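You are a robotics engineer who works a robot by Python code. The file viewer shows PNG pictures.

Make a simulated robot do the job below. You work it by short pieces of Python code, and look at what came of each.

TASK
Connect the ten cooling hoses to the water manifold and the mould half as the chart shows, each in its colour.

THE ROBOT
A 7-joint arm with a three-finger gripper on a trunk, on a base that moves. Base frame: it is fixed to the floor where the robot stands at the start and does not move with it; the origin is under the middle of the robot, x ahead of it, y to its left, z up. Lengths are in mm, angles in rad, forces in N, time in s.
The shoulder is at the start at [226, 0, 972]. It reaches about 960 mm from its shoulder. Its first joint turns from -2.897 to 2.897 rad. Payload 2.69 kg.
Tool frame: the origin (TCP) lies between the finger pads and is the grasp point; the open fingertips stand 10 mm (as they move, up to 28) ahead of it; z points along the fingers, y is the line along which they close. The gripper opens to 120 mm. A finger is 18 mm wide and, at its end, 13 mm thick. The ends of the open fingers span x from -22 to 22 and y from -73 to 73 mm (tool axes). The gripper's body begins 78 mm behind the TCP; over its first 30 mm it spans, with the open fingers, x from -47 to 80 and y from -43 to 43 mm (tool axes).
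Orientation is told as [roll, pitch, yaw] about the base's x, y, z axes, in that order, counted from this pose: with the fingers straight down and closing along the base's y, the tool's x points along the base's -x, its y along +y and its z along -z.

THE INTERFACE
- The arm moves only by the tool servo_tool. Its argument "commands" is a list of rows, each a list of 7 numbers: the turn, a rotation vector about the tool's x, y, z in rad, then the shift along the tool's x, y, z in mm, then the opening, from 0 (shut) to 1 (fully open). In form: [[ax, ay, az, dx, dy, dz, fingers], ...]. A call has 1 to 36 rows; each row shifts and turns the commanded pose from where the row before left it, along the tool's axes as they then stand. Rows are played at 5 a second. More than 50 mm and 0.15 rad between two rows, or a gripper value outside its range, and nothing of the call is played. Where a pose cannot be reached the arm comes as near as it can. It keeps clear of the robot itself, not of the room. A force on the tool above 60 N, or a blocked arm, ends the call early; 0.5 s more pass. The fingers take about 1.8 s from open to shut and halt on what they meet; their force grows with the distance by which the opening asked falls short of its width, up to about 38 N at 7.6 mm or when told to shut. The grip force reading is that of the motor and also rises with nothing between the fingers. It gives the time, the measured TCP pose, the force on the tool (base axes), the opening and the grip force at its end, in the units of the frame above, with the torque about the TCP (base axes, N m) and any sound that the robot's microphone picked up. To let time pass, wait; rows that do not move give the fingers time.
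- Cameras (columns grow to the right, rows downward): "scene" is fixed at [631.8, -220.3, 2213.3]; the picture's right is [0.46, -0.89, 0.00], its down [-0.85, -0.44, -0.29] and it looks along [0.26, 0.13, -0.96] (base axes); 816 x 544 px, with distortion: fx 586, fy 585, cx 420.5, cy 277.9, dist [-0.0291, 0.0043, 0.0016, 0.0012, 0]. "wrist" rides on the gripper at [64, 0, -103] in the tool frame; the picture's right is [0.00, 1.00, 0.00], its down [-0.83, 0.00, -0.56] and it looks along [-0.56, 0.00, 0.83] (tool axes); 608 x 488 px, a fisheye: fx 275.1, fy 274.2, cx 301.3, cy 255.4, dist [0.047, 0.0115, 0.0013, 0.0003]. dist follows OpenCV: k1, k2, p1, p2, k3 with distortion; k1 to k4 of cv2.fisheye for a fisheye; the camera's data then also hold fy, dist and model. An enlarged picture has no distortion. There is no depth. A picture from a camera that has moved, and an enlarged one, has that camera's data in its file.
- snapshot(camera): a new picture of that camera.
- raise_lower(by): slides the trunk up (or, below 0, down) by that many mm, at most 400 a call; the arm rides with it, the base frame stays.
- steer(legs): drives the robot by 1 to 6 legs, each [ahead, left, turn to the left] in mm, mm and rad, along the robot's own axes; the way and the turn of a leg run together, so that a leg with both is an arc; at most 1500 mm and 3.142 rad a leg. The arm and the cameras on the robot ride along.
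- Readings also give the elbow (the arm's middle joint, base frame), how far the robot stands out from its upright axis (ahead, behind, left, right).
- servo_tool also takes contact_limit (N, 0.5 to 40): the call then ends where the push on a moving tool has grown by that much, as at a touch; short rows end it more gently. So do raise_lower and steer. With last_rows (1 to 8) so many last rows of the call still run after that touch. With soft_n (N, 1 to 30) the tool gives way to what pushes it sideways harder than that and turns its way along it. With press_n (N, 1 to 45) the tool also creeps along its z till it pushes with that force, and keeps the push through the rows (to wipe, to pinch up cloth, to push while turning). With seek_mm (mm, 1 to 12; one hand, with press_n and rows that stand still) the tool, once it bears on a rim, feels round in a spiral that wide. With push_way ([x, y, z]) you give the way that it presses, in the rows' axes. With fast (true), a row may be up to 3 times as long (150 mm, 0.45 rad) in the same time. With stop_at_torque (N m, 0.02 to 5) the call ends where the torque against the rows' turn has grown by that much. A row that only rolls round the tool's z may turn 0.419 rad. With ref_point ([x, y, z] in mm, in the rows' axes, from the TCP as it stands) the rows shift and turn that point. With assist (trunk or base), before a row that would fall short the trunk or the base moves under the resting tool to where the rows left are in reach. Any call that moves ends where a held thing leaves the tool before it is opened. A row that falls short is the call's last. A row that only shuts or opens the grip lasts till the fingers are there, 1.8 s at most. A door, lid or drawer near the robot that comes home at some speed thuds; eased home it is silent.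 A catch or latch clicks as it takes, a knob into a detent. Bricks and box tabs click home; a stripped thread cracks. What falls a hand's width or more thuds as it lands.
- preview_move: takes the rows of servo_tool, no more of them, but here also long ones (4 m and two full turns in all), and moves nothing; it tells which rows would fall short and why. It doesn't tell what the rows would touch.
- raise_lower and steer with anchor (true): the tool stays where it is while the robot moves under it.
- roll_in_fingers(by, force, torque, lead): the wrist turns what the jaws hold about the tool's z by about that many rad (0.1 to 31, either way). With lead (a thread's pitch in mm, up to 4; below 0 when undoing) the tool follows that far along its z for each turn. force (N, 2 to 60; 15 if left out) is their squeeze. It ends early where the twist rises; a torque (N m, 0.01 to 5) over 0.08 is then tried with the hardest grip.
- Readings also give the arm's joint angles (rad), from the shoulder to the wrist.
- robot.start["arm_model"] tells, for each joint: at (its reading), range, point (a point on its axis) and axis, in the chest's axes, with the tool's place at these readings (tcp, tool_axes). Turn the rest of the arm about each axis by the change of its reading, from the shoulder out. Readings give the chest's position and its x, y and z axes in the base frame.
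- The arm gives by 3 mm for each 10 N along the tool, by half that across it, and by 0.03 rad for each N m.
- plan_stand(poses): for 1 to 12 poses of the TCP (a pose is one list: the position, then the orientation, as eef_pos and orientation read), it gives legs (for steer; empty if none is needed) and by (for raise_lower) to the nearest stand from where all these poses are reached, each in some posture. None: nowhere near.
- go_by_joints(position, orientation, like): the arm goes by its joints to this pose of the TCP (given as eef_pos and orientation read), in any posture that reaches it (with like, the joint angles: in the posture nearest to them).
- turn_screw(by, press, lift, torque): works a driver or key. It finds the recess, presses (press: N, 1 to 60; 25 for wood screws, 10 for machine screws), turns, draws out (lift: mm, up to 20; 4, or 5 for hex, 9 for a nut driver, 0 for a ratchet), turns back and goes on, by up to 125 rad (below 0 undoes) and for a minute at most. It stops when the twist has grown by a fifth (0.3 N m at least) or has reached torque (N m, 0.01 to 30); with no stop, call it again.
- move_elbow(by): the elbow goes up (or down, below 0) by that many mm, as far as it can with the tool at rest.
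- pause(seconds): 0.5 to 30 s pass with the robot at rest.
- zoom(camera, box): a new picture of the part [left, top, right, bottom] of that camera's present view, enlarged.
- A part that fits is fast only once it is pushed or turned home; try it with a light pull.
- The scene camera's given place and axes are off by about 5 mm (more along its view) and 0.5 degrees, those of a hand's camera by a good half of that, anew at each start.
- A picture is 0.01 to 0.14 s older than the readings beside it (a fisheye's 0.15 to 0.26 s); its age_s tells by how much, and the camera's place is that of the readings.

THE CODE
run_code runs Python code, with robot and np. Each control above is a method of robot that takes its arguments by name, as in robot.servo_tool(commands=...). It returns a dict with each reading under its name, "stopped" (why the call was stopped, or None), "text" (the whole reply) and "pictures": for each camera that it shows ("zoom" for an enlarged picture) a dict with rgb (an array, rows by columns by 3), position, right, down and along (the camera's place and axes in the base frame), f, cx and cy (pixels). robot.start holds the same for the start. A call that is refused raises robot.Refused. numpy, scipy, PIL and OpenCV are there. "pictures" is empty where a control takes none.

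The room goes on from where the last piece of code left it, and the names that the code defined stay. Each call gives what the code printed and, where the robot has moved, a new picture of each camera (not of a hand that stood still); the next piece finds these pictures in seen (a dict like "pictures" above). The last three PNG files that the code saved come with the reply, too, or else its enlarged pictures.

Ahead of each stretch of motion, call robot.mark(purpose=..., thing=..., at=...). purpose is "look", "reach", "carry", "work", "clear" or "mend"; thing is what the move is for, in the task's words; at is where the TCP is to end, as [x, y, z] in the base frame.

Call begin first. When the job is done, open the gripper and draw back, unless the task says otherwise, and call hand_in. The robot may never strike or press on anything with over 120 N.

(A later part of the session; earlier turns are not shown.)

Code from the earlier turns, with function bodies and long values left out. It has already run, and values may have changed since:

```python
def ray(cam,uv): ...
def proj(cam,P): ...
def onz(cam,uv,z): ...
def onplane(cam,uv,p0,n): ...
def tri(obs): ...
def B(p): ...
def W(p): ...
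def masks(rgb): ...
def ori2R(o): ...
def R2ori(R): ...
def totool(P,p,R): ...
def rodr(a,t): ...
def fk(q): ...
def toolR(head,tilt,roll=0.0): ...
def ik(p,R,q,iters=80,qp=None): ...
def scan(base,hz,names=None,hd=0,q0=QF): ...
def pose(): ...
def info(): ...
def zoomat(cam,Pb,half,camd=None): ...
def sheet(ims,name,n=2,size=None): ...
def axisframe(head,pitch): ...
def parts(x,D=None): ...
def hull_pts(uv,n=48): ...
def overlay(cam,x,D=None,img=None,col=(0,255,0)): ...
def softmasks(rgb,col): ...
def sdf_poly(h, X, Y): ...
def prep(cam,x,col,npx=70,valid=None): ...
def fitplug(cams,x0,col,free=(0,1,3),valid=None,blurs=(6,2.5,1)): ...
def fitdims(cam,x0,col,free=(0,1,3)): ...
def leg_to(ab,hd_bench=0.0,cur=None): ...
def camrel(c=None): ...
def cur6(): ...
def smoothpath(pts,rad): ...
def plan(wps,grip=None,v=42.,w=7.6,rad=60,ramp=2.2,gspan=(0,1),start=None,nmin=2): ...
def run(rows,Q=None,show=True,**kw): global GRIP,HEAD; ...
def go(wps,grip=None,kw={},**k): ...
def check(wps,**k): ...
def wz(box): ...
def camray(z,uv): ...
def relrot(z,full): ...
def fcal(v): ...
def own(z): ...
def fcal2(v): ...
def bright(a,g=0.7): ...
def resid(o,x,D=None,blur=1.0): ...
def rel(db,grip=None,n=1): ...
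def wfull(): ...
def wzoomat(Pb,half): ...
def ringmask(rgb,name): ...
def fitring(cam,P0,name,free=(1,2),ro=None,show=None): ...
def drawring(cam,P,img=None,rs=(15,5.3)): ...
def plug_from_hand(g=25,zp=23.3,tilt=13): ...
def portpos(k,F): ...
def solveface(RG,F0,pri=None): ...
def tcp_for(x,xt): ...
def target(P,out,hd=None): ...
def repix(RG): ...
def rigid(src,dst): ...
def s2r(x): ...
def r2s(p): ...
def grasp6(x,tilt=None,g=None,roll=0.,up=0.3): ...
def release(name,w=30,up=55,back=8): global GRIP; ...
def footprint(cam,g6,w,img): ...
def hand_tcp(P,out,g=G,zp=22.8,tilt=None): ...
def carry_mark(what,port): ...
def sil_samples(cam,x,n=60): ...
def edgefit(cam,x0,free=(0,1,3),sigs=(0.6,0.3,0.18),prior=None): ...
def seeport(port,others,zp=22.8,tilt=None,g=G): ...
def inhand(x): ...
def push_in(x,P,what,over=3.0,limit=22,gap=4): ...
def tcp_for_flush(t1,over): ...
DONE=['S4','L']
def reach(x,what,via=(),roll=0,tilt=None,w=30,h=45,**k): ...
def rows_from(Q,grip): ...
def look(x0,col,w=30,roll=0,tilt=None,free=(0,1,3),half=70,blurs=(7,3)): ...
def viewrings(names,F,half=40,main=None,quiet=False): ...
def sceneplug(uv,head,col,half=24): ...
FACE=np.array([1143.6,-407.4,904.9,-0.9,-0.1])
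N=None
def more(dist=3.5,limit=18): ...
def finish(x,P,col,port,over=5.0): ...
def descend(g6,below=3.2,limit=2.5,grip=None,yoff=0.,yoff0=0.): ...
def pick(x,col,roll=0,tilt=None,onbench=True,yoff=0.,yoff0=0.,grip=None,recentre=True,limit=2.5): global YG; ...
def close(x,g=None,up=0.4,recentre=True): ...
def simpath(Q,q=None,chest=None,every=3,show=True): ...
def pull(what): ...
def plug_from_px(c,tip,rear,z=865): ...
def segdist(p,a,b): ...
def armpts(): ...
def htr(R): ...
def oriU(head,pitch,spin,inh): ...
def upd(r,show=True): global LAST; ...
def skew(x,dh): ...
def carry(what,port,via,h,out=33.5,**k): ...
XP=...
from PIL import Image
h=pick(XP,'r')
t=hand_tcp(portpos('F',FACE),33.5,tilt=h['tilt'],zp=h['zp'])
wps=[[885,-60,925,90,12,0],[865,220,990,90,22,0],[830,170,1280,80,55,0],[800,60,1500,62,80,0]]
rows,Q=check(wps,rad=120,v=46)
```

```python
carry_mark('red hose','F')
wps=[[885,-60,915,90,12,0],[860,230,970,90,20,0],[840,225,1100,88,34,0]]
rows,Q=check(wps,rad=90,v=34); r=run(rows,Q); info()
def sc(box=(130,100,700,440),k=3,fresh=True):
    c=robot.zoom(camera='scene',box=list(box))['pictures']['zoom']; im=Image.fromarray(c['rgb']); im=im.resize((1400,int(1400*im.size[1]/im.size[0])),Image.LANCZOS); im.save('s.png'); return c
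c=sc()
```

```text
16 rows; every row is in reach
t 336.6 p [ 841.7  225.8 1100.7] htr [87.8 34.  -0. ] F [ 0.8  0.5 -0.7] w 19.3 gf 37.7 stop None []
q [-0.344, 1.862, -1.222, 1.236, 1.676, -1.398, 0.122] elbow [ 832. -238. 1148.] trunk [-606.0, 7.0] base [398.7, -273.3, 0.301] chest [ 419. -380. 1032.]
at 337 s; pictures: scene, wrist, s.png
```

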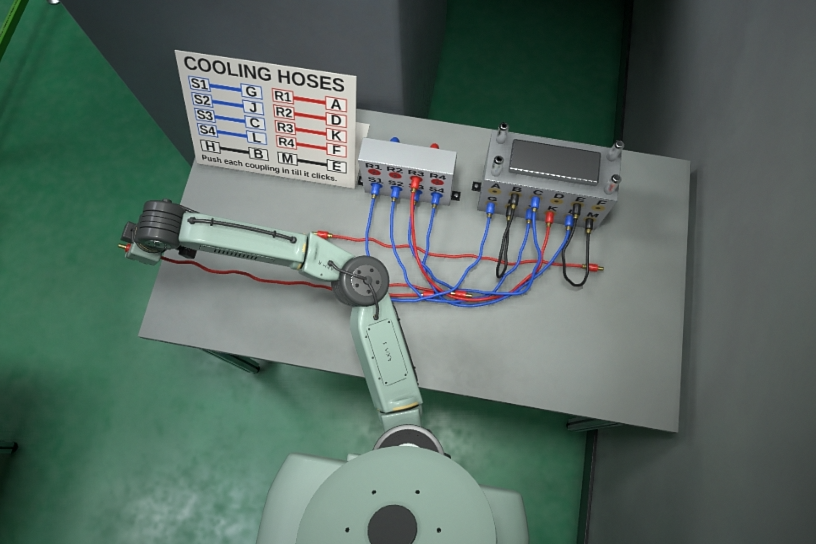

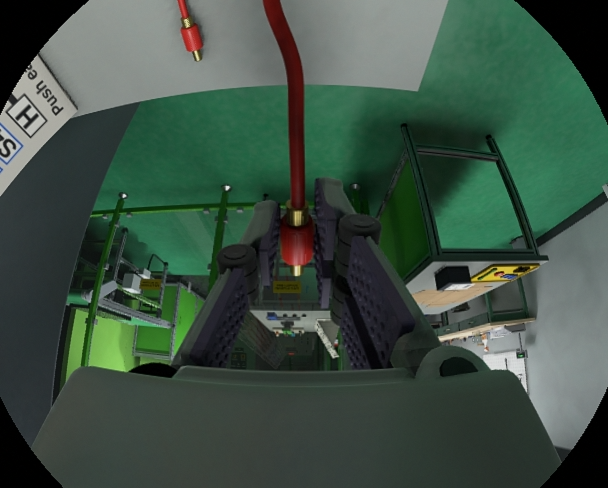

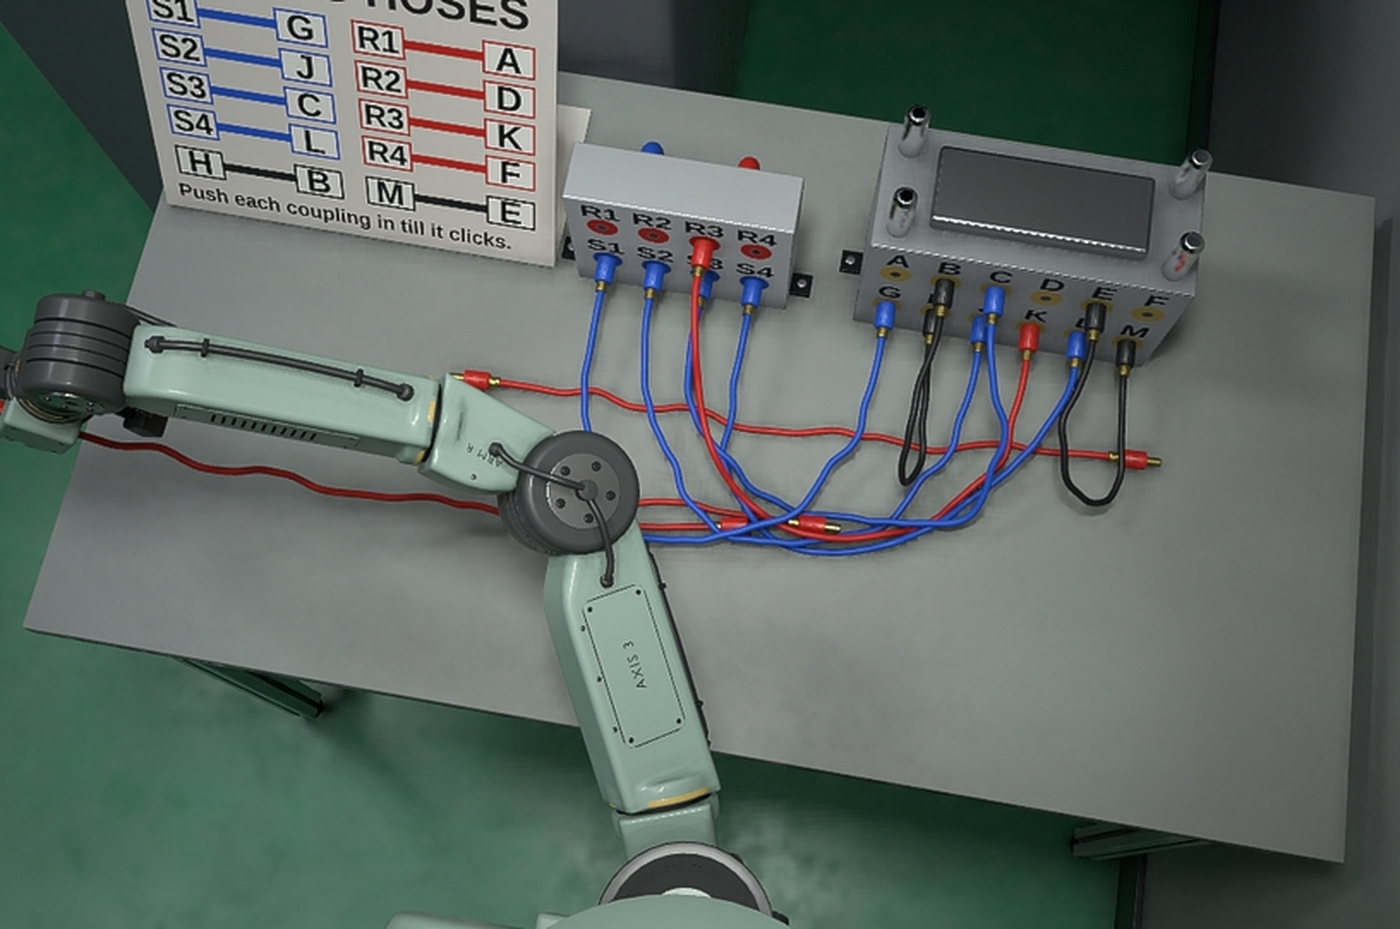

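```python
wps=[[810,215,1320,84,55,0],[780,150,1490,70,75,0]]
rows,Q=check(wps,rad=120,v=36); o=simpath(Q)
if 'every' in robot.preview_move(commands=rows)['text']:
    r=run(rows,Q); info(); c=sc()
```

```text
14 rows; every row is in reach
0 [ 841.  225. 1108.   88.   35.   -0.] err 0 [-0.36  1.81 -1.14  1.23  1.59 -1.45  0.13] m 0.35 elb [ 832. -229. 1133.] wr [ 835.   91. 1302.]
3 [ 827.  221. 1199.   86.   43.   -0.] err 0 [-0.39  1.82 -0.93  1.23  1.47 -1.5   0.18] m 0.34 elb [ 825. -222. 1143.] wr [ 816.   59. 1370.]
6 [ 812.  209. 1300.   83.   54.   -0.] err 0 [-0.44  1.88 -0.76  1.21  1.34 -1.53  0.24] m 0.28 elb [ 811. -214. 1166.] wr [ 789.   22. 1440.]
9 [ 796.  184. 1398.   77.   64.   -0.] err 0 [-0.5   1.95 -0.6   1.21  1.14 -1.56  0.32] m 0.22 elb [ 793. -206. 1192.] wr [ 750.  -23. 1500.]
12 [ 781.  153. 1483.   71.   74.    0.] err 0 [-0.6   2.02 -0.46  1.2   0.88 -1.61  0.36] m 0.15 elb [ 768. -192. 1216.] wr [ 706.  -61. 1547.]
13 [ 780.  150. 1490.   70.   75.    0.] err 0 [-0.62  2.02 -0.43  1.2   0.83 -1.62  0.35] m 0.15 elb [ 763. -186. 1216.] wr [ 702.  -64. 1551.]
t 339.8 p [ 778.9  148.9 1492.1] htr [70.5 74.9 -0. ] F [ 0.7  0.7 -0.3] w 19.3 gf 38.0 stop None []
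q [-0.552, 2.066, -0.513, 1.178, 0.956, -1.562, 0.391] elbow [ 769. -206. 1228.] trunk [-606.0, 7.0] base [398.7, -273.2, 0.301] chest [ 420. -380. 1029.]
at 340 s; pictures: scene, wrist, s.png
```

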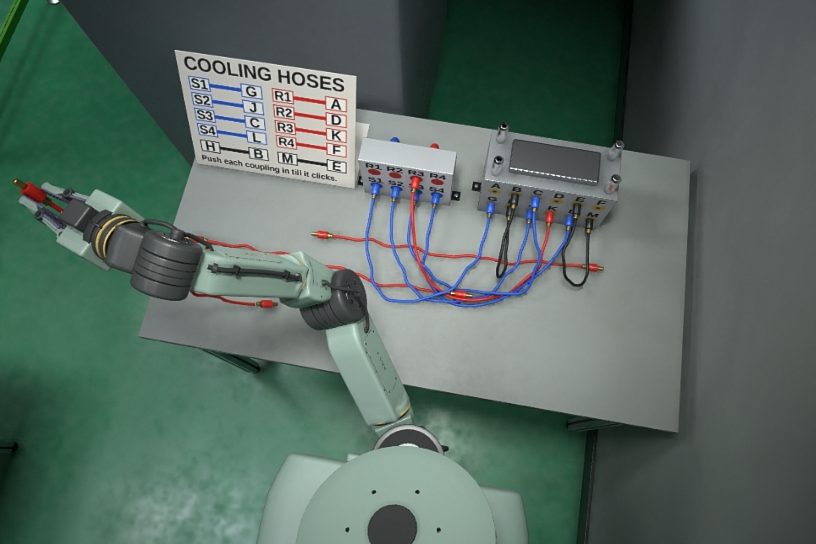

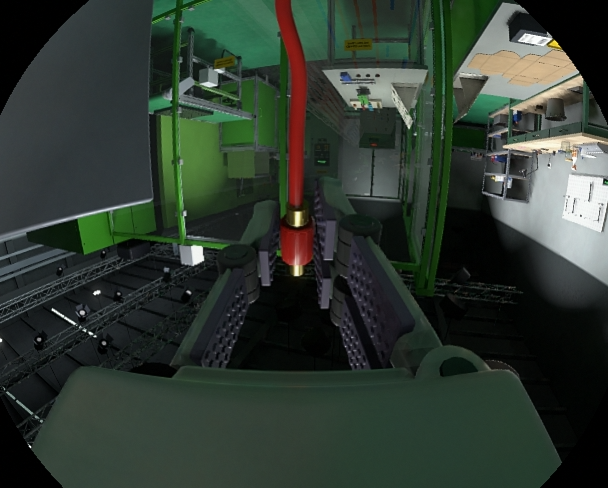

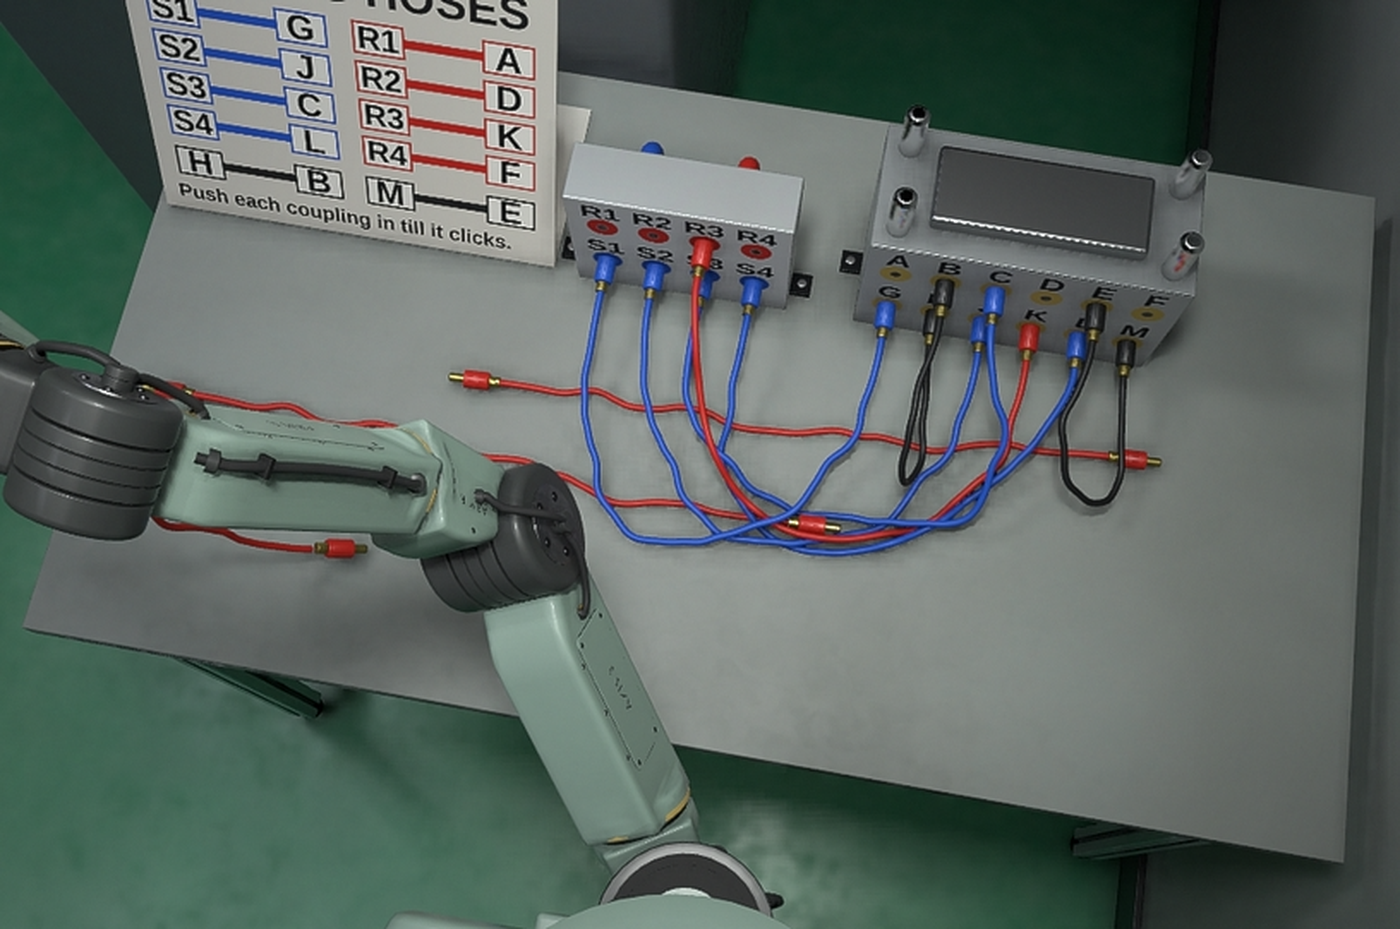

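```python
print(B(onz(seen['scene'],(268,303),865)))
t=hand_tcp(portpos('F',FACE),33.5,tilt=h['tilt'],zp=h['zp'])
wps=[[790,-100,1500,42,72,0],[830,-430,1330,10,45,0],[950,-690,1130,-0.9,20,0],[1020,t[1],1020,-0.9,12,0],t]
rows,Q=check(wps,rad=120,v=44); o=simpath(Q,every=2)
```

```text
[814.2   16.62 865.  ]
29 rows; would fall short: row 7, 8 (row 7: joint 2, 6 at its end (1 is at the shoulder); short by 30.0 mm and 0.07 rad; another posture of the arm reaches the last pose; with assist the robot looks for a place from which the rows are in reach)
0 [ 779.  139. 1492.   69.   75.   -0.] err 0 [-0.58  2.04 -0.45  1.2   0.88 -1.62  0.38] m 0.12 elb [ 767. -199. 1221.] wr [ 699.  -73. 1554.]
2 [ 783.   67. 1495.   61.   74.   -0.] err 0 [-0.45  2.08 -0.43  1.35  0.9  -1.78  0.5 ] m 0.09 elb [ 783. -236. 1231.] wr [ 673. -131. 1560.]
4 [ 787.  -18. 1496.   51.   73.   -0.] err 6 [-0.17  2.16 -0.43  1.47  1.08 -1.85  0.67] m 0.00 elb [ 794. -318. 1257.] wr [ 650. -193. 1564.]
6 [ 792. -102. 1484.   42.   70.   -0.] err 61 [ 0.18  2.16 -0.38  1.56  1.32 -1.88  0.79] m 0.00 elb [ 798. -416. 1257.] wr [ 668. -258. 1556.]
8 [ 800. -183. 1456.   34.   65.   -0.] err 69 [ 0.57  2.16 -0.31  1.65  1.58 -1.85  0.86] m 0.00 elb [ 761. -522. 1258.] wr [ 663. -328. 1547.]
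10 [ 809. -259. 1418.   27.   59.    0.] err 39 [ 0.93  2.16 -0.27  1.72  1.81 -1.8   0.85] m 0.00 elb [ 693. -599. 1258.] wr [ 646. -372. 1536.]
12 [ 819. -335. 1379.   19.   53.    0.] err 0 [ 1.23  2.16 -0.28  1.78  1.97 -1.76  0.79] m 0.01 elb [ 622. -642. 1256.] wr [ 642. -396. 1521.]
14 [ 832. -408. 1337.   13.   47.    0.] err 0 [ 1.43  2.08 -0.35  1.82  2.05 -1.75  0.69] m 0.08 elb [ 573. -674. 1234.] wr [ 666. -446. 1499.]
16 [ 854. -477. 1292.    8.   40.    0.] err 0 [ 1.55  2.01 -0.48  1.84  2.05 -1.74  0.58] m 0.15 elb [ 542. -692. 1211.] wr [ 703. -499. 1471.]
18 [ 882. -542. 1244.    5.   34.    0.] err 0 [ 1.6   1.96 -0.64  1.81  2.02 -1.73  0.46] m 0.20 elb [ 531. -703. 1192.] wr [ 750. -554. 1438.]
20 [ 911. -606. 1195.    3.   28.    0.] err 0 [ 1.61  1.93 -0.82  1.73  1.96 -1.73  0.34] m 0.23 elb [ 534. -709. 1178.] wr [ 800. -611. 1402.]
22 [ 944. -664. 1141.    0.   22.    0.] err 0 [ 1.56  1.91 -1.    1.61  1.89 -1.72  0.23] m 0.25 elb [ 553. -713. 1167.] wr [ 856. -664. 1360.]
24 [ 984. -702. 1077.   -1.   16.    0.] err 0 [ 1.46  1.88 -1.17  1.47  1.82 -1.7   0.14] m 0.29 elb [ 590. -713. 1151.] wr [ 918. -701. 1303.]
26 [1040. -715. 1015.   -1.   12.    0.] err 0 [ 1.29  1.83 -1.32  1.3   1.75 -1.66  0.08] m 0.33 elb [ 647. -703. 1131.] wr [ 990. -714. 1245.]
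28 [1075. -716.  998.   -1.   12.    0.] err 0 [ 1.19  1.81 -1.36  1.17  1.71 -1.64  0.04] m 0.35 elb [ 681. -690. 1123.] wr [1026. -715. 1228.]
at 340 s; pictures: scene, wrist
```

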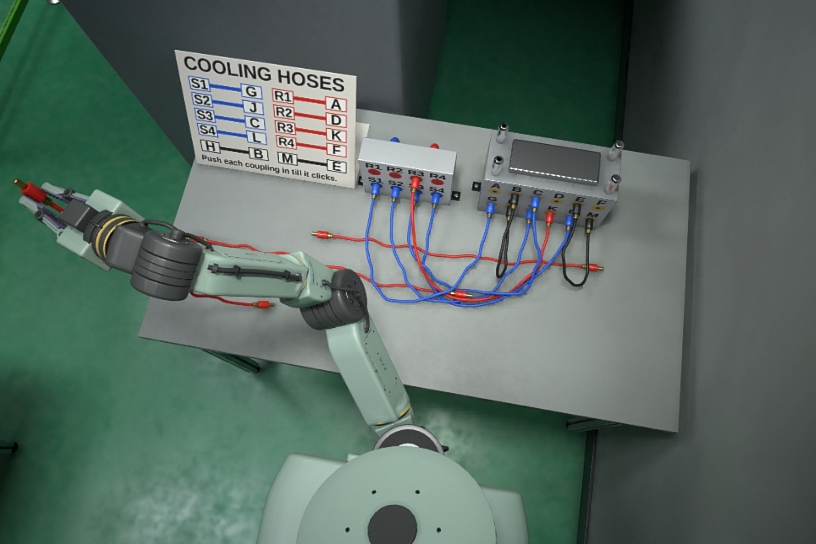

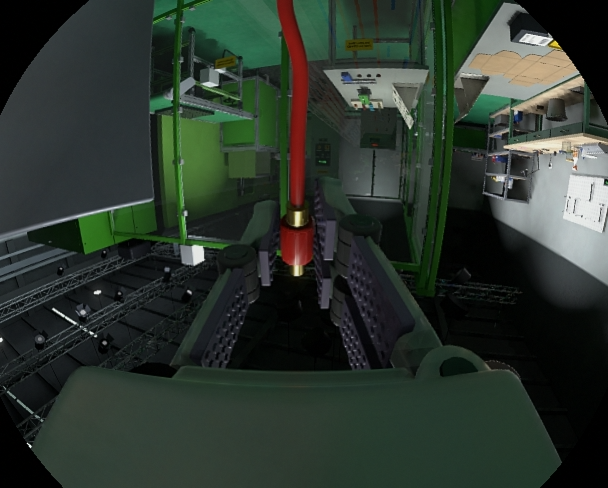

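```python
for wps in ([[830,-100,1450,48,72,0],[870,-430,1280,14,45,0],[950,-690,1120,-0.9,20,0],[1020,t[1],1020,-0.9,12,0],t],
            [[820,-100,1410,48,66,0],[850,-430,1250,14,42,0],[940,-690,1120,-0.9,20,0],[1020,t[1],1020,-0.9,12,0],t]):
    rows,Q=check(wps,rad=120,v=44); o=simpath(Q,every=2)
```

```text
28 rows; every row is in reach
0 [ 781.  139. 1490.   70.   75.   -0.] err 0 [-0.58  2.04 -0.45  1.21  0.88 -1.62  0.37] m 0.13 elb [ 768. -199. 1220.] wr [ 702.  -74. 1552.]
2 [ 795.   69. 1479.   63.   74.   -0.] err 0 [-0.4   2.03 -0.43  1.4   0.95 -1.74  0.49] m 0.14 elb [ 798. -245. 1216.] wr [ 693. -133. 1543.]
4 [ 812.  -14. 1464.   56.   73.   -0.] err 0 [-0.08  2.06 -0.43  1.57  1.16 -1.75  0.65] m 0.10 elb [ 819. -341. 1228.] wr [ 685. -200. 1533.]
6 [ 827.  -97. 1442.   48.   70.   -0.] err 0 [ 0.26  2.09 -0.4   1.69  1.38 -1.73  0.75] m 0.07 elb [ 809. -442. 1237.] wr [ 679. -261. 1521.]
8 [ 839. -176. 1410.   40.   66.   -0.] err 0 [ 0.59  2.09 -0.37  1.78  1.59 -1.71  0.8 ] m 0.07 elb [ 772. -534. 1237.] wr [ 675. -314. 1507.]
10 [ 849. -253. 1371.   32.   59.    0.] err 0 [ 0.89  2.07 -0.35  1.86  1.77 -1.69  0.79] m 0.10 elb [ 718. -607. 1229.] wr [ 677. -361. 1491.]
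12 [ 858. -329. 1332.   24.   53.    0.] err 0 [ 1.16  2.02 -0.37  1.91  1.9  -1.68  0.74] m 0.14 elb [ 656. -659. 1215.] wr [ 686. -407. 1473.]
14 [ 870. -405. 1291.   17.   47.    0.] err 0 [ 1.36  1.97 -0.45  1.93  1.97 -1.67  0.66] m 0.20 elb [ 601. -690. 1197.] wr [ 706. -456. 1452.]
16 [ 886. -479. 1249.   12.   40.    0.] err 0 [ 1.5   1.92 -0.57  1.91  1.99 -1.68  0.55] m 0.24 elb [ 561. -705. 1182.] wr [ 737. -509. 1429.]
18 [ 907. -551. 1206.    7.   33.    0.] err 0 [ 1.57  1.9  -0.72  1.85  1.96 -1.68  0.42] m 0.26 elb [ 542. -712. 1171.] wr [ 778. -566. 1402.]
20 [ 930. -621. 1161.    3.   27.    0.] err 0 [ 1.59  1.89 -0.89  1.73  1.92 -1.7   0.3 ] m 0.27 elb [ 542. -715. 1164.] wr [ 825. -627. 1372.]
22 [ 960. -682. 1108.   -0.   20.    0.] err 0 [ 1.53  1.89 -1.08  1.57  1.85 -1.7   0.19] m 0.28 elb [ 565. -716. 1157.] wr [ 881. -682. 1330.]
24 [1007. -709. 1043.   -1.   14.    0.] err 0 [ 1.39  1.85 -1.25  1.41  1.79 -1.68  0.12] m 0.31 elb [ 613. -711. 1140.] wr [ 951. -708. 1271.]
26 [1066. -716. 1001.   -1.   12.    0.] err 0 [ 1.22  1.82 -1.36  1.21  1.72 -1.65  0.05] m 0.34 elb [ 672. -694. 1125.] wr [1017. -715. 1232.]
27 [1075. -716.  998.   -1.   12.    0.] err 0 [ 1.19  1.81 -1.36  1.17  1.71 -1.64  0.04] m 0.35 elb [ 681. -690. 1123.] wr [1026. -715. 1228.]
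28 rows; every row is in reach
0 [ 780.  140. 1489.   70.   75.   -0.] err 0 [-0.58  2.04 -0.46  1.21  0.89 -1.62  0.38] m 0.13 elb [ 769. -200. 1219.] wr [ 701.  -73. 1552.]
2 [ 792.   72. 1467.   64.   72.   -0.] err 0 [-0.39  2.02 -0.45  1.41  0.98 -1.75  0.51] m 0.14 elb [ 800. -248. 1215.] wr [ 692. -129. 1539.]
4 [ 805.   -9. 1440.   56.   69.   -0.] err 0 [-0.05  2.07 -0.47  1.6   1.24 -1.76  0.69] m 0.10 elb [ 820. -348. 1228.] wr [ 682. -192. 1523.]
6 [ 817.  -89. 1410.   49.   66.   -0.] err 0 [ 0.28  2.09 -0.44  1.74  1.47 -1.74  0.8 ] m 0.07 elb [ 808. -449. 1236.] wr [ 675. -250. 1507.]
8 [ 826. -168. 1376.   41.   61.   -0.] err 0 [ 0.61  2.09 -0.39  1.84  1.67 -1.72  0.85] m 0.08 elb [ 771. -538. 1235.] wr [ 670. -303. 1491.]
10 [ 833. -246. 1339.   33.   55.    0.] err 0 [ 0.91  2.06 -0.36  1.92  1.84 -1.69  0.84] m 0.11 elb [ 715. -612. 1226.] wr [ 671. -351. 1473.]
12 [ 840. -323. 1302.   25.   50.    0.] err 0 [ 1.19  2.01 -0.38  1.98  1.97 -1.68  0.79] m 0.16 elb [ 649. -665. 1210.] wr [ 677. -399. 1454.]
14 [ 851. -400. 1264.   18.   44.    0.] err 0 [ 1.4   1.95 -0.44  2.01  2.03 -1.67  0.69] m 0.22 elb [ 588. -696. 1191.] wr [ 695. -450. 1434.]
16 [ 868. -476. 1227.   12.   38.    0.] err 0 [ 1.55  1.9  -0.57  1.98  2.03 -1.67  0.56] m 0.26 elb [ 545. -710. 1175.] wr [ 726. -505. 1412.]
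18 [ 892. -550. 1190.    7.   32.    0.] err 0 [ 1.62  1.89 -0.73  1.9   1.99 -1.68  0.43] m 0.28 elb [ 527. -715. 1166.] wr [ 768. -566. 1390.]
20 [ 918. -623. 1152.    3.   26.    0.] err 0 [ 1.62  1.89 -0.9   1.76  1.93 -1.7   0.3 ] m 0.28 elb [ 530. -716. 1162.] wr [ 817. -628. 1364.]
22 [ 954. -684. 1103.   -0.   19.    0.] err 0 [ 1.55  1.88 -1.08  1.59  1.86 -1.7   0.19] m 0.28 elb [ 559. -717. 1156.] wr [ 877. -684. 1326.]
24 [1006. -710. 1041.   -1.   14.    0.] err 0 [ 1.4   1.85 -1.25  1.42  1.79 -1.68  0.12] m 0.31 elb [ 612. -712. 1140.] wr [ 950. -709. 1270.]
26 [1066. -716. 1001.   -1.   12.    0.] err 0 [ 1.22  1.82 -1.36  1.21  1.72 -1.65  0.05] m 0.34 elb [ 672. -694. 1125.] wr [1017. -715. 1232.]
27 [1075. -716.  998.   -1.   12.    0.] err 0 [ 1.19  1.81 -1.36  1.17  1.71 -1.64  0.04] m 0.35 elb [ 681. -690. 1123.] wr [1026. -715. 1228.]
at 340 s; pictures: scene, wrist
```

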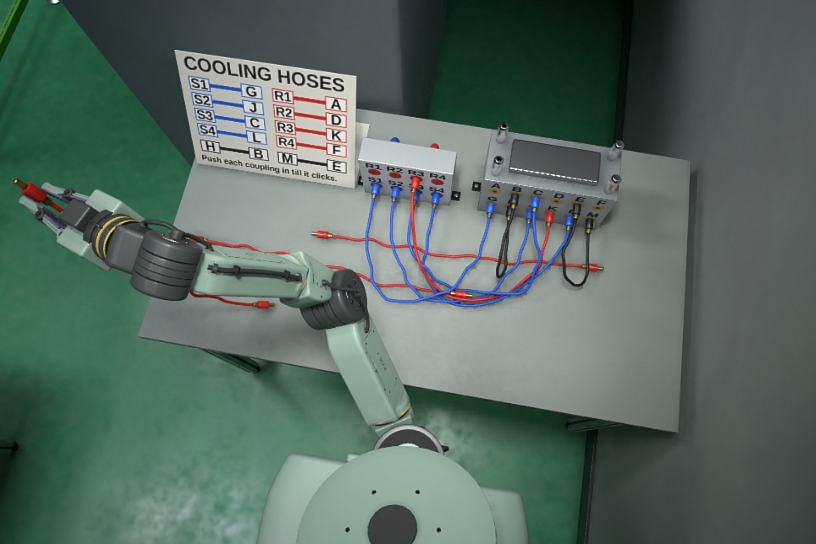

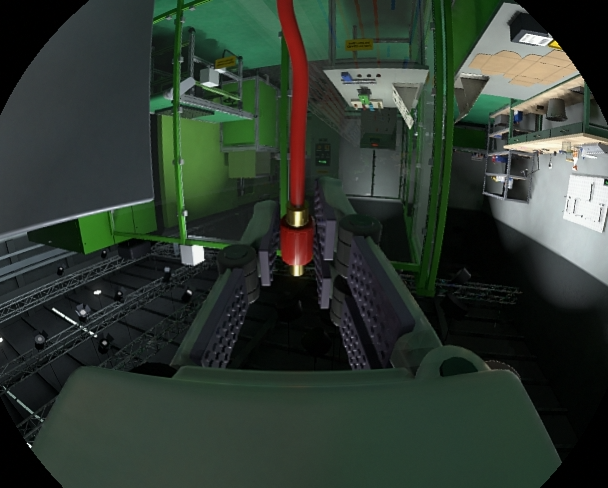

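```python
ok=carry('red hose','F',[[820,-100,1410,48,66,0],[850,-430,1250,14,42,0],[940,-690,1125,N,20,0],[1020,N,1025,N,N,0]],h,rad=120,v=42); info()
if ok: P,x,Fn,cv=seeport('F',['D'],tilt=h['tilt'],zp=h['zp'])
c=sc()
```

```text
t 346.7 p [1071.5 -716.   993.5] htr [-1.3 12.   0.2] F [-0.2 -0.6 -0.6] w 19.3 gf 37.8 stop None []
q [1.187, 1.738, -1.262, 1.203, 1.607, -1.71, 0.066] elbow [ 682. -699. 1099.] trunk [-606.0, 7.0] base [398.7, -273.3, 0.301] chest [ 420. -381. 1029.]
 F(r14.86 n104) D(r14.82 n104)
face [1146.51 -407.51  903.44   -0.88   -0.08] res 0.22
plug [1101.59 -716.94  971.19   -2.21   -0.03] 0.70 {'g': 25.4, 'y': 0.1, 'zp': 22.8, 'tilt': 12.0, 'yaw': -0.9, 'yfront': -0.4}
free [1101.26 -716.91  971.4    -2.13   -0.93] 0.70 {'g': 25.2, 'y': 0.0, 'zp': 22.2, 'tilt': 12.9, 'yaw': -0.9, 'yfront': -0.3}
port [1141.78 -716.66  973.86] port-plug [40.18  0.28  2.68]
at 347 s; pictures: scene, wrist, c.png, s.png
```

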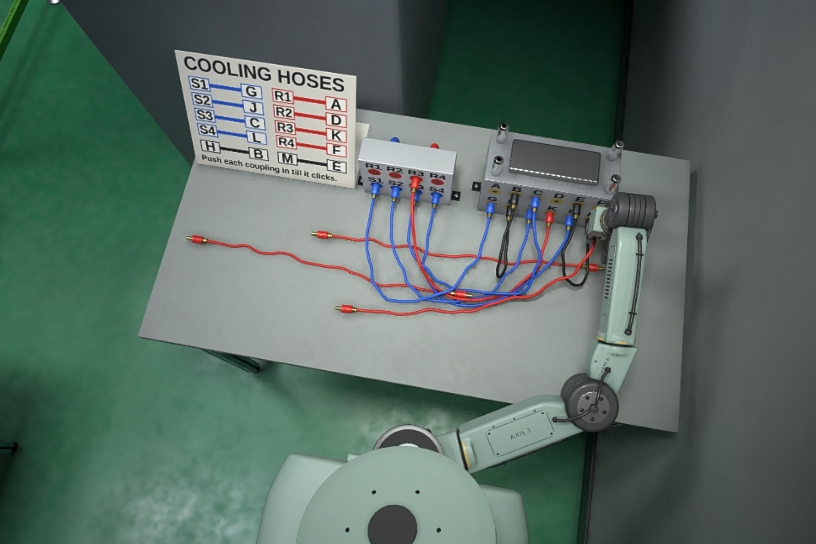

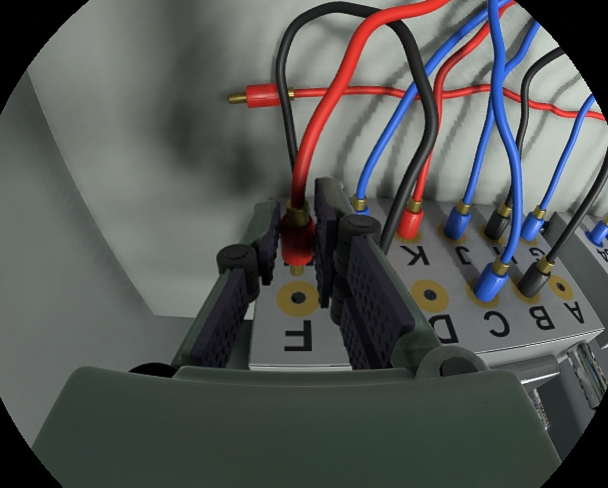

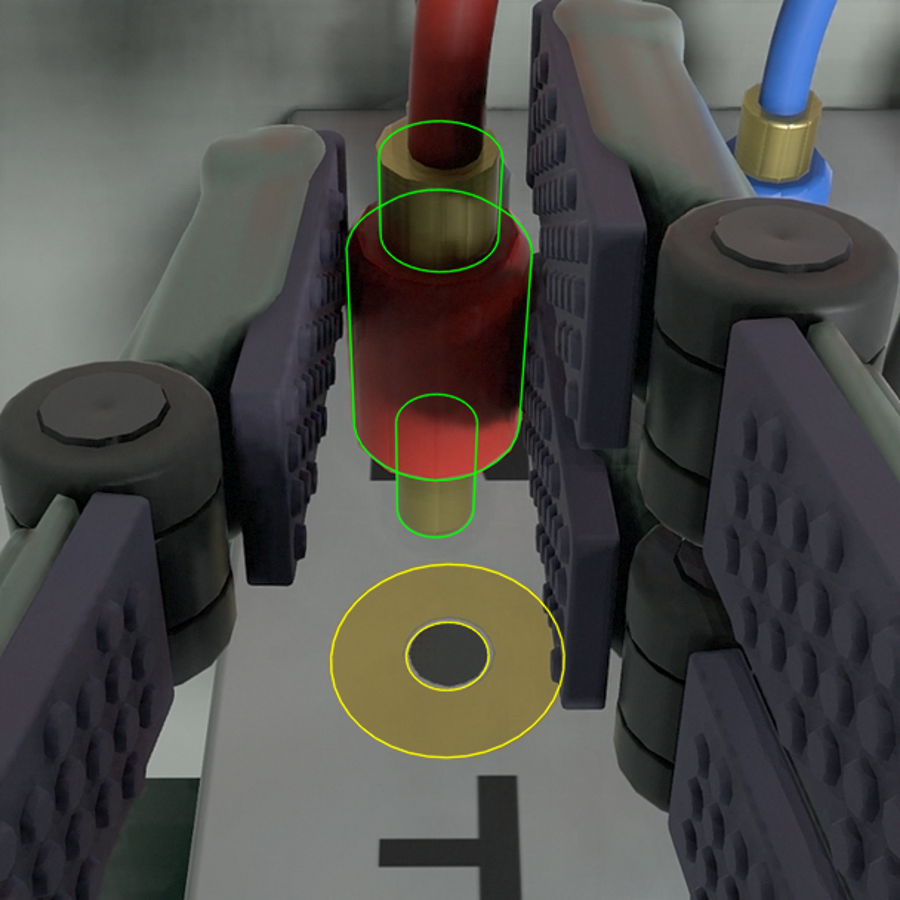

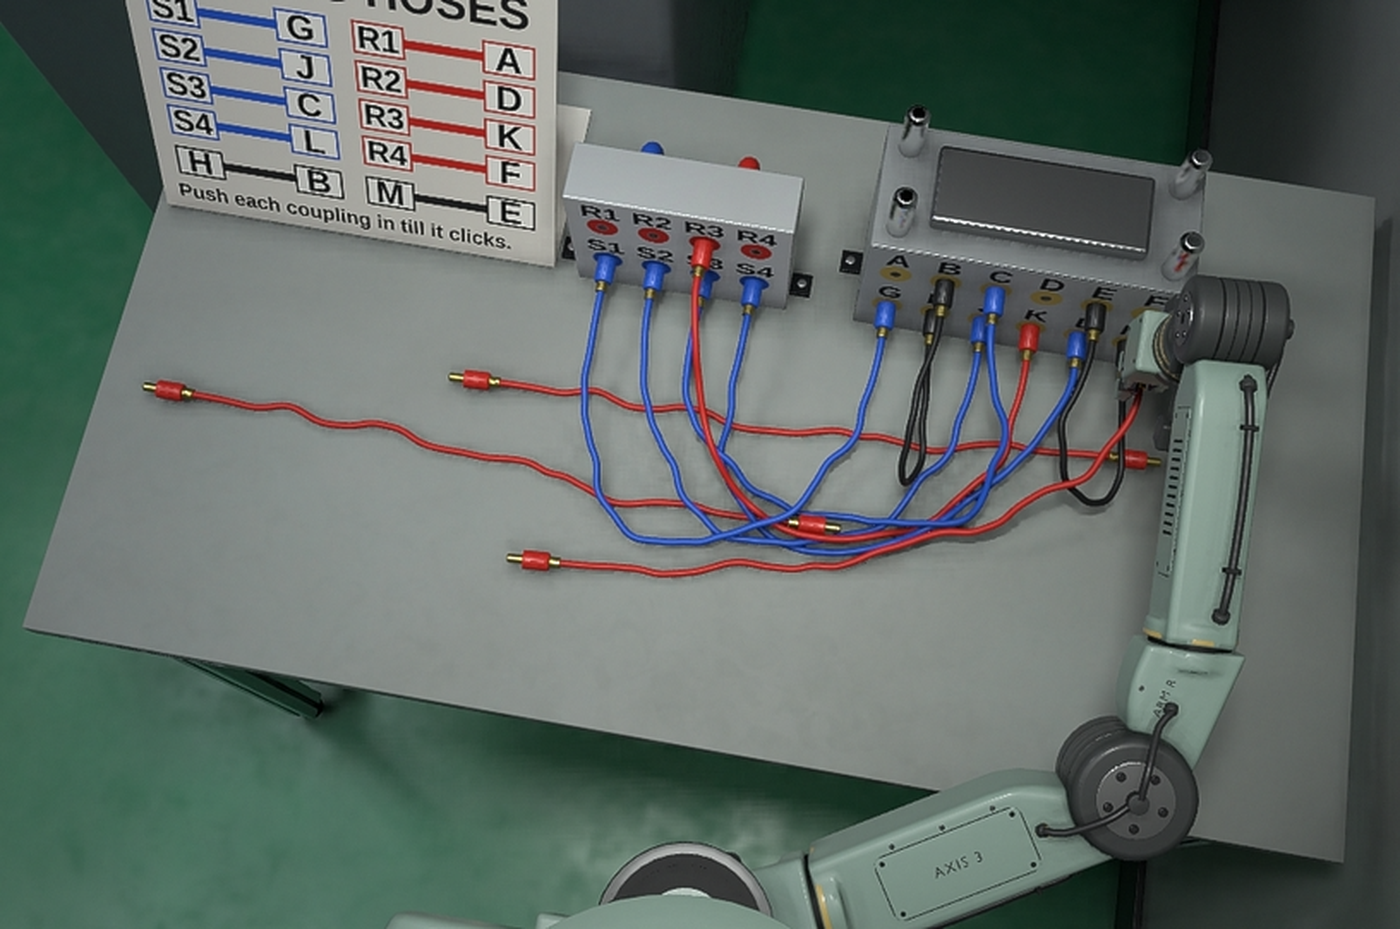

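```python
print(portpos('F',FACE))
P,x,Fn,cv=seeport('F',['D','A'],tilt=h['tilt'],zp=h['zp'])
```

```text
[1138.74 -716.56  975.44]
 F(r14.90 n112) D(r14.81 n104) A(r14.54 n108)
face [1146.3  -408.17  904.32   -1.09   -0.04] res 0.29
plug [1101.57 -716.94  971.19   -2.48   -0.03] 0.70 {'g': 25.4, 'y': 0.2, 'zp': 22.8, 'tilt': 12.0, 'yaw': -1.2, 'yfront': -0.4}
free [1100.56 -716.88  972.06   -2.36   -1.57] 0.72 {'g': 24.7, 'y': 0.1, 'zp': 21.2, 'tilt': 13.5, 'yaw': -1.1, 'yfront': -0.3}
port [1140.44 -717.34  974.52] port-plug [38.87 -0.4   3.34]
at 347 s; pictures: c.png
```

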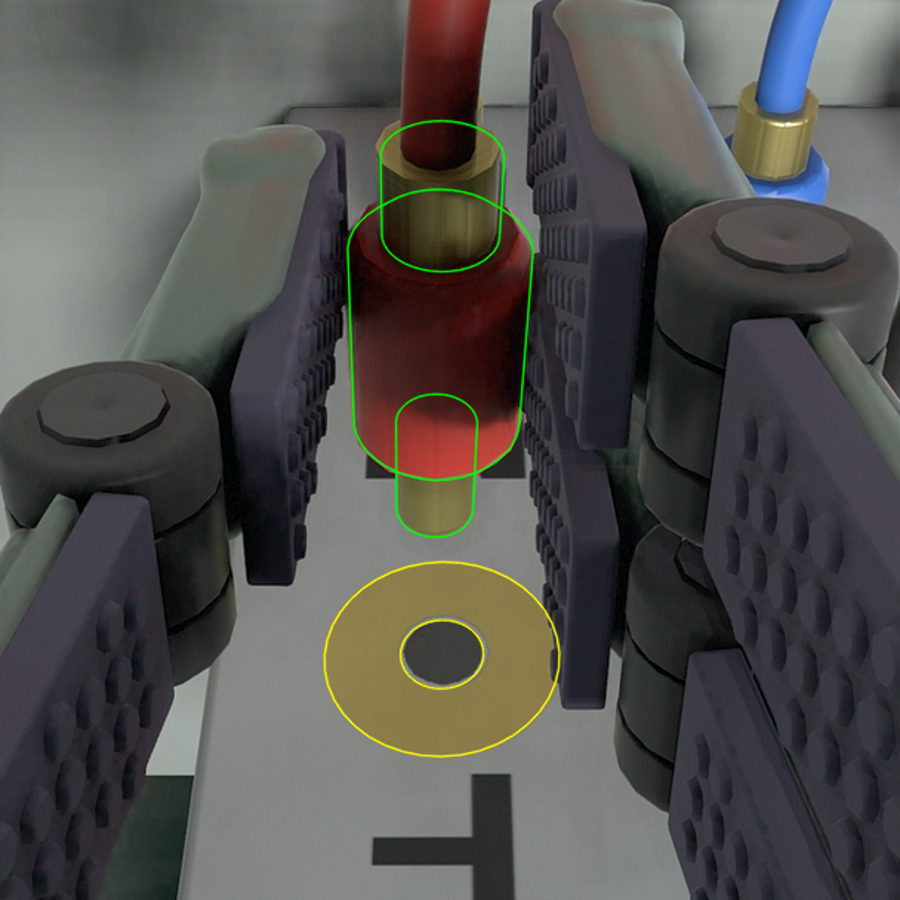

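```python
ok=finish(x,P,'r','F'); print(ok,DONE)
seen['scene']=robot.snapshot(camera='scene')['pictures']['scene']
SS=zoomat('scene',B(onz(seen['scene'],(347,309),865)),30,camd=seen['scene'])
```

```text
t 349.9 p [1109.1 -717.4  998.6] htr [ 0.8 11.2  0.3] F [-17.7   5.9  -0.7] w 19.3 gf 38.0 stop None ['heard: snap']
short of flush by [ 1.2  0.2 -1.8] torque [0.18 0.31 0.14]
pull 10.5 mm: force 8.5 N, moved -0.5 mm HOLDS None []
True ['S4', 'L', 'J', 'S2', 'S3', 'K', 'R3', 'M', 'E', 'S1', 'G', 'H', 'B', 'C', 'F']
at 351 s; pictures: scene, wrist, in.png
```

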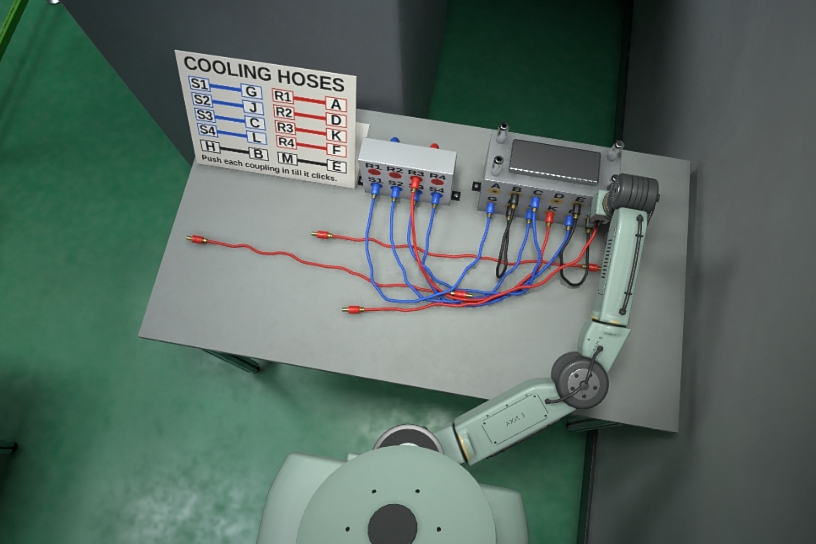

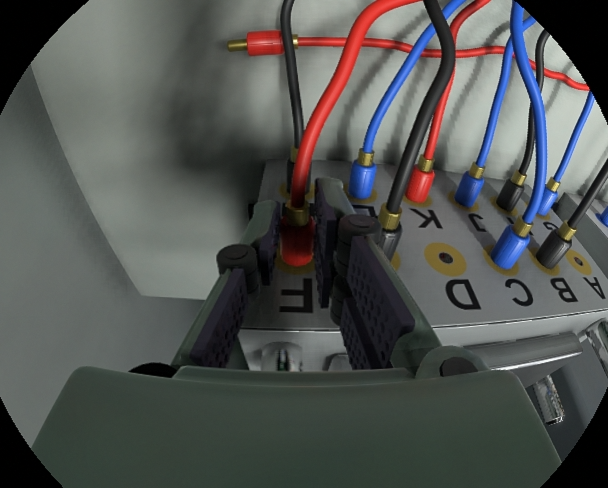

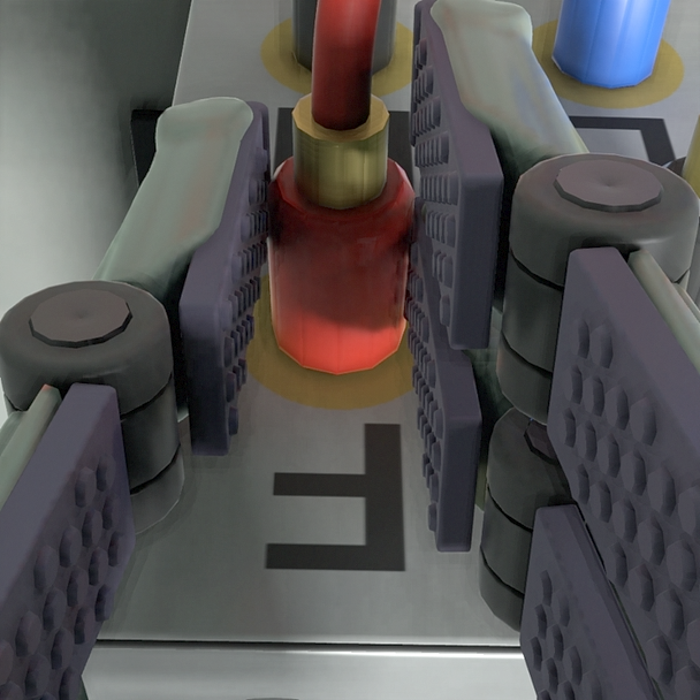

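```python
XP=sceneplug((353,310),100,'r')
```

```text
scene plug [ 831.3  -175.97  865.    100.25    0.  ] 0.94 -> robot [ 837.81 -178.34  860.4    99.23    0.  ]
at 351 s; pictures: s.png
```

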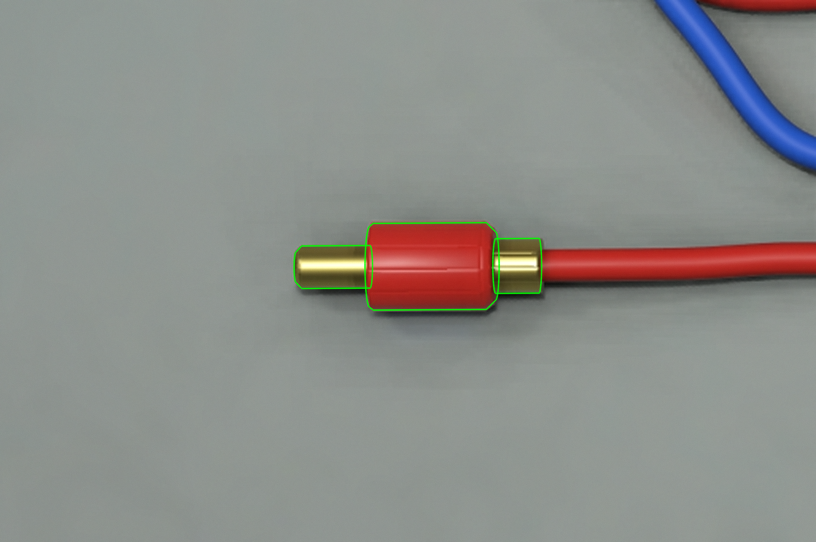

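```python
release('red coupling in F',back=15,up=55)
via=[[1020,-640,1085,14,12,0],[880,-300,1010,82,12,0]]
g6=grasp6(XP); rows,Q=check(via+[g6+[0,0,45,0,0,0]],rad=90); o=simpath(Q)
ok=reach(XP,'free end of the red hose from F',via=via,rad=90)
if ok: XP,g6,c=look(XP,'r')
```

```text
t 353.2 p [1092.1 -717.6 1053.6] htr [ 0.7 12.1 -0.1] F [0.1 0.5 0.5] w 29.4 gf 0.1 stop None []
17 rows; every row is in reach
0 [1086. -711. 1056.    2.   12.   -0.] err 0 [ 1.1   1.87 -1.28  1.    1.69 -1.76 -0.05] m 0.25 elb [ 707. -669. 1144.] wr [1037. -712. 1286.]
3 [1020. -626. 1074.   17.   12.   -0.] err 0 [ 1.29  1.91 -1.21  1.43  1.88 -1.75 -0.03] m 0.26 elb [ 647. -693. 1159.] wr [ 974. -640. 1305.]
6 [ 969. -516. 1058.   39.   12.    0.] err 0 [ 1.33  1.87 -1.13  1.76  2.   -1.71 -0.09] m 0.29 elb [ 634. -702. 1151.] wr [ 931. -547. 1288.]
9 [ 923. -405. 1033.   61.   12.    0.] err 0 [ 1.23  1.83 -1.08  1.99  2.06 -1.67 -0.15] m 0.33 elb [ 665. -694. 1138.] wr [ 900. -448. 1264.]
12 [ 879. -298.  997.   82.   12.    0.] err 0 [ 1.02  1.79 -1.1   2.15  2.06 -1.62 -0.19] m 0.38 elb [ 729. -661. 1122.] wr [ 873. -346. 1227.]
15 [ 845. -215.  934.   98.   12.    0.] err 0 [ 0.8   1.72 -1.23  2.24  1.95 -1.53 -0.22] m 0.32 elb [ 791. -613. 1094.] wr [ 852. -263. 1164.]
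16 [ 843. -208.  928.   99.   12.    0.] err 0 [ 0.78  1.71 -1.25  2.25  1.93 -1.52 -0.22] m 0.32 elb [ 796. -607. 1091.] wr [ 850. -256. 1158.]
t 357.1 p [ 842.5 -207.   929.5] htr [99.2 12.   0.4] F [-0.3 -0.1  0.4] w 29.4 gf 0.1 stop None []
q [0.773, 1.707, -1.243, 2.238, 1.936, -1.536, -0.216] elbow [ 796. -605. 1087.] trunk [-606.0, 7.0] base [398.7, -273.3, 0.301] chest [ 421. -380. 1029.]
plug [ 838.1  -179.19  860.4    99.17    0.  ] 0.84 | all free [ 837.97 -178.37  859.31   99.2     1.65] 0.82 | vs guess [ 0.29 -0.85  0.   -0.05  0.  ]
at 357 s; pictures: scene, wrist, c.png
```

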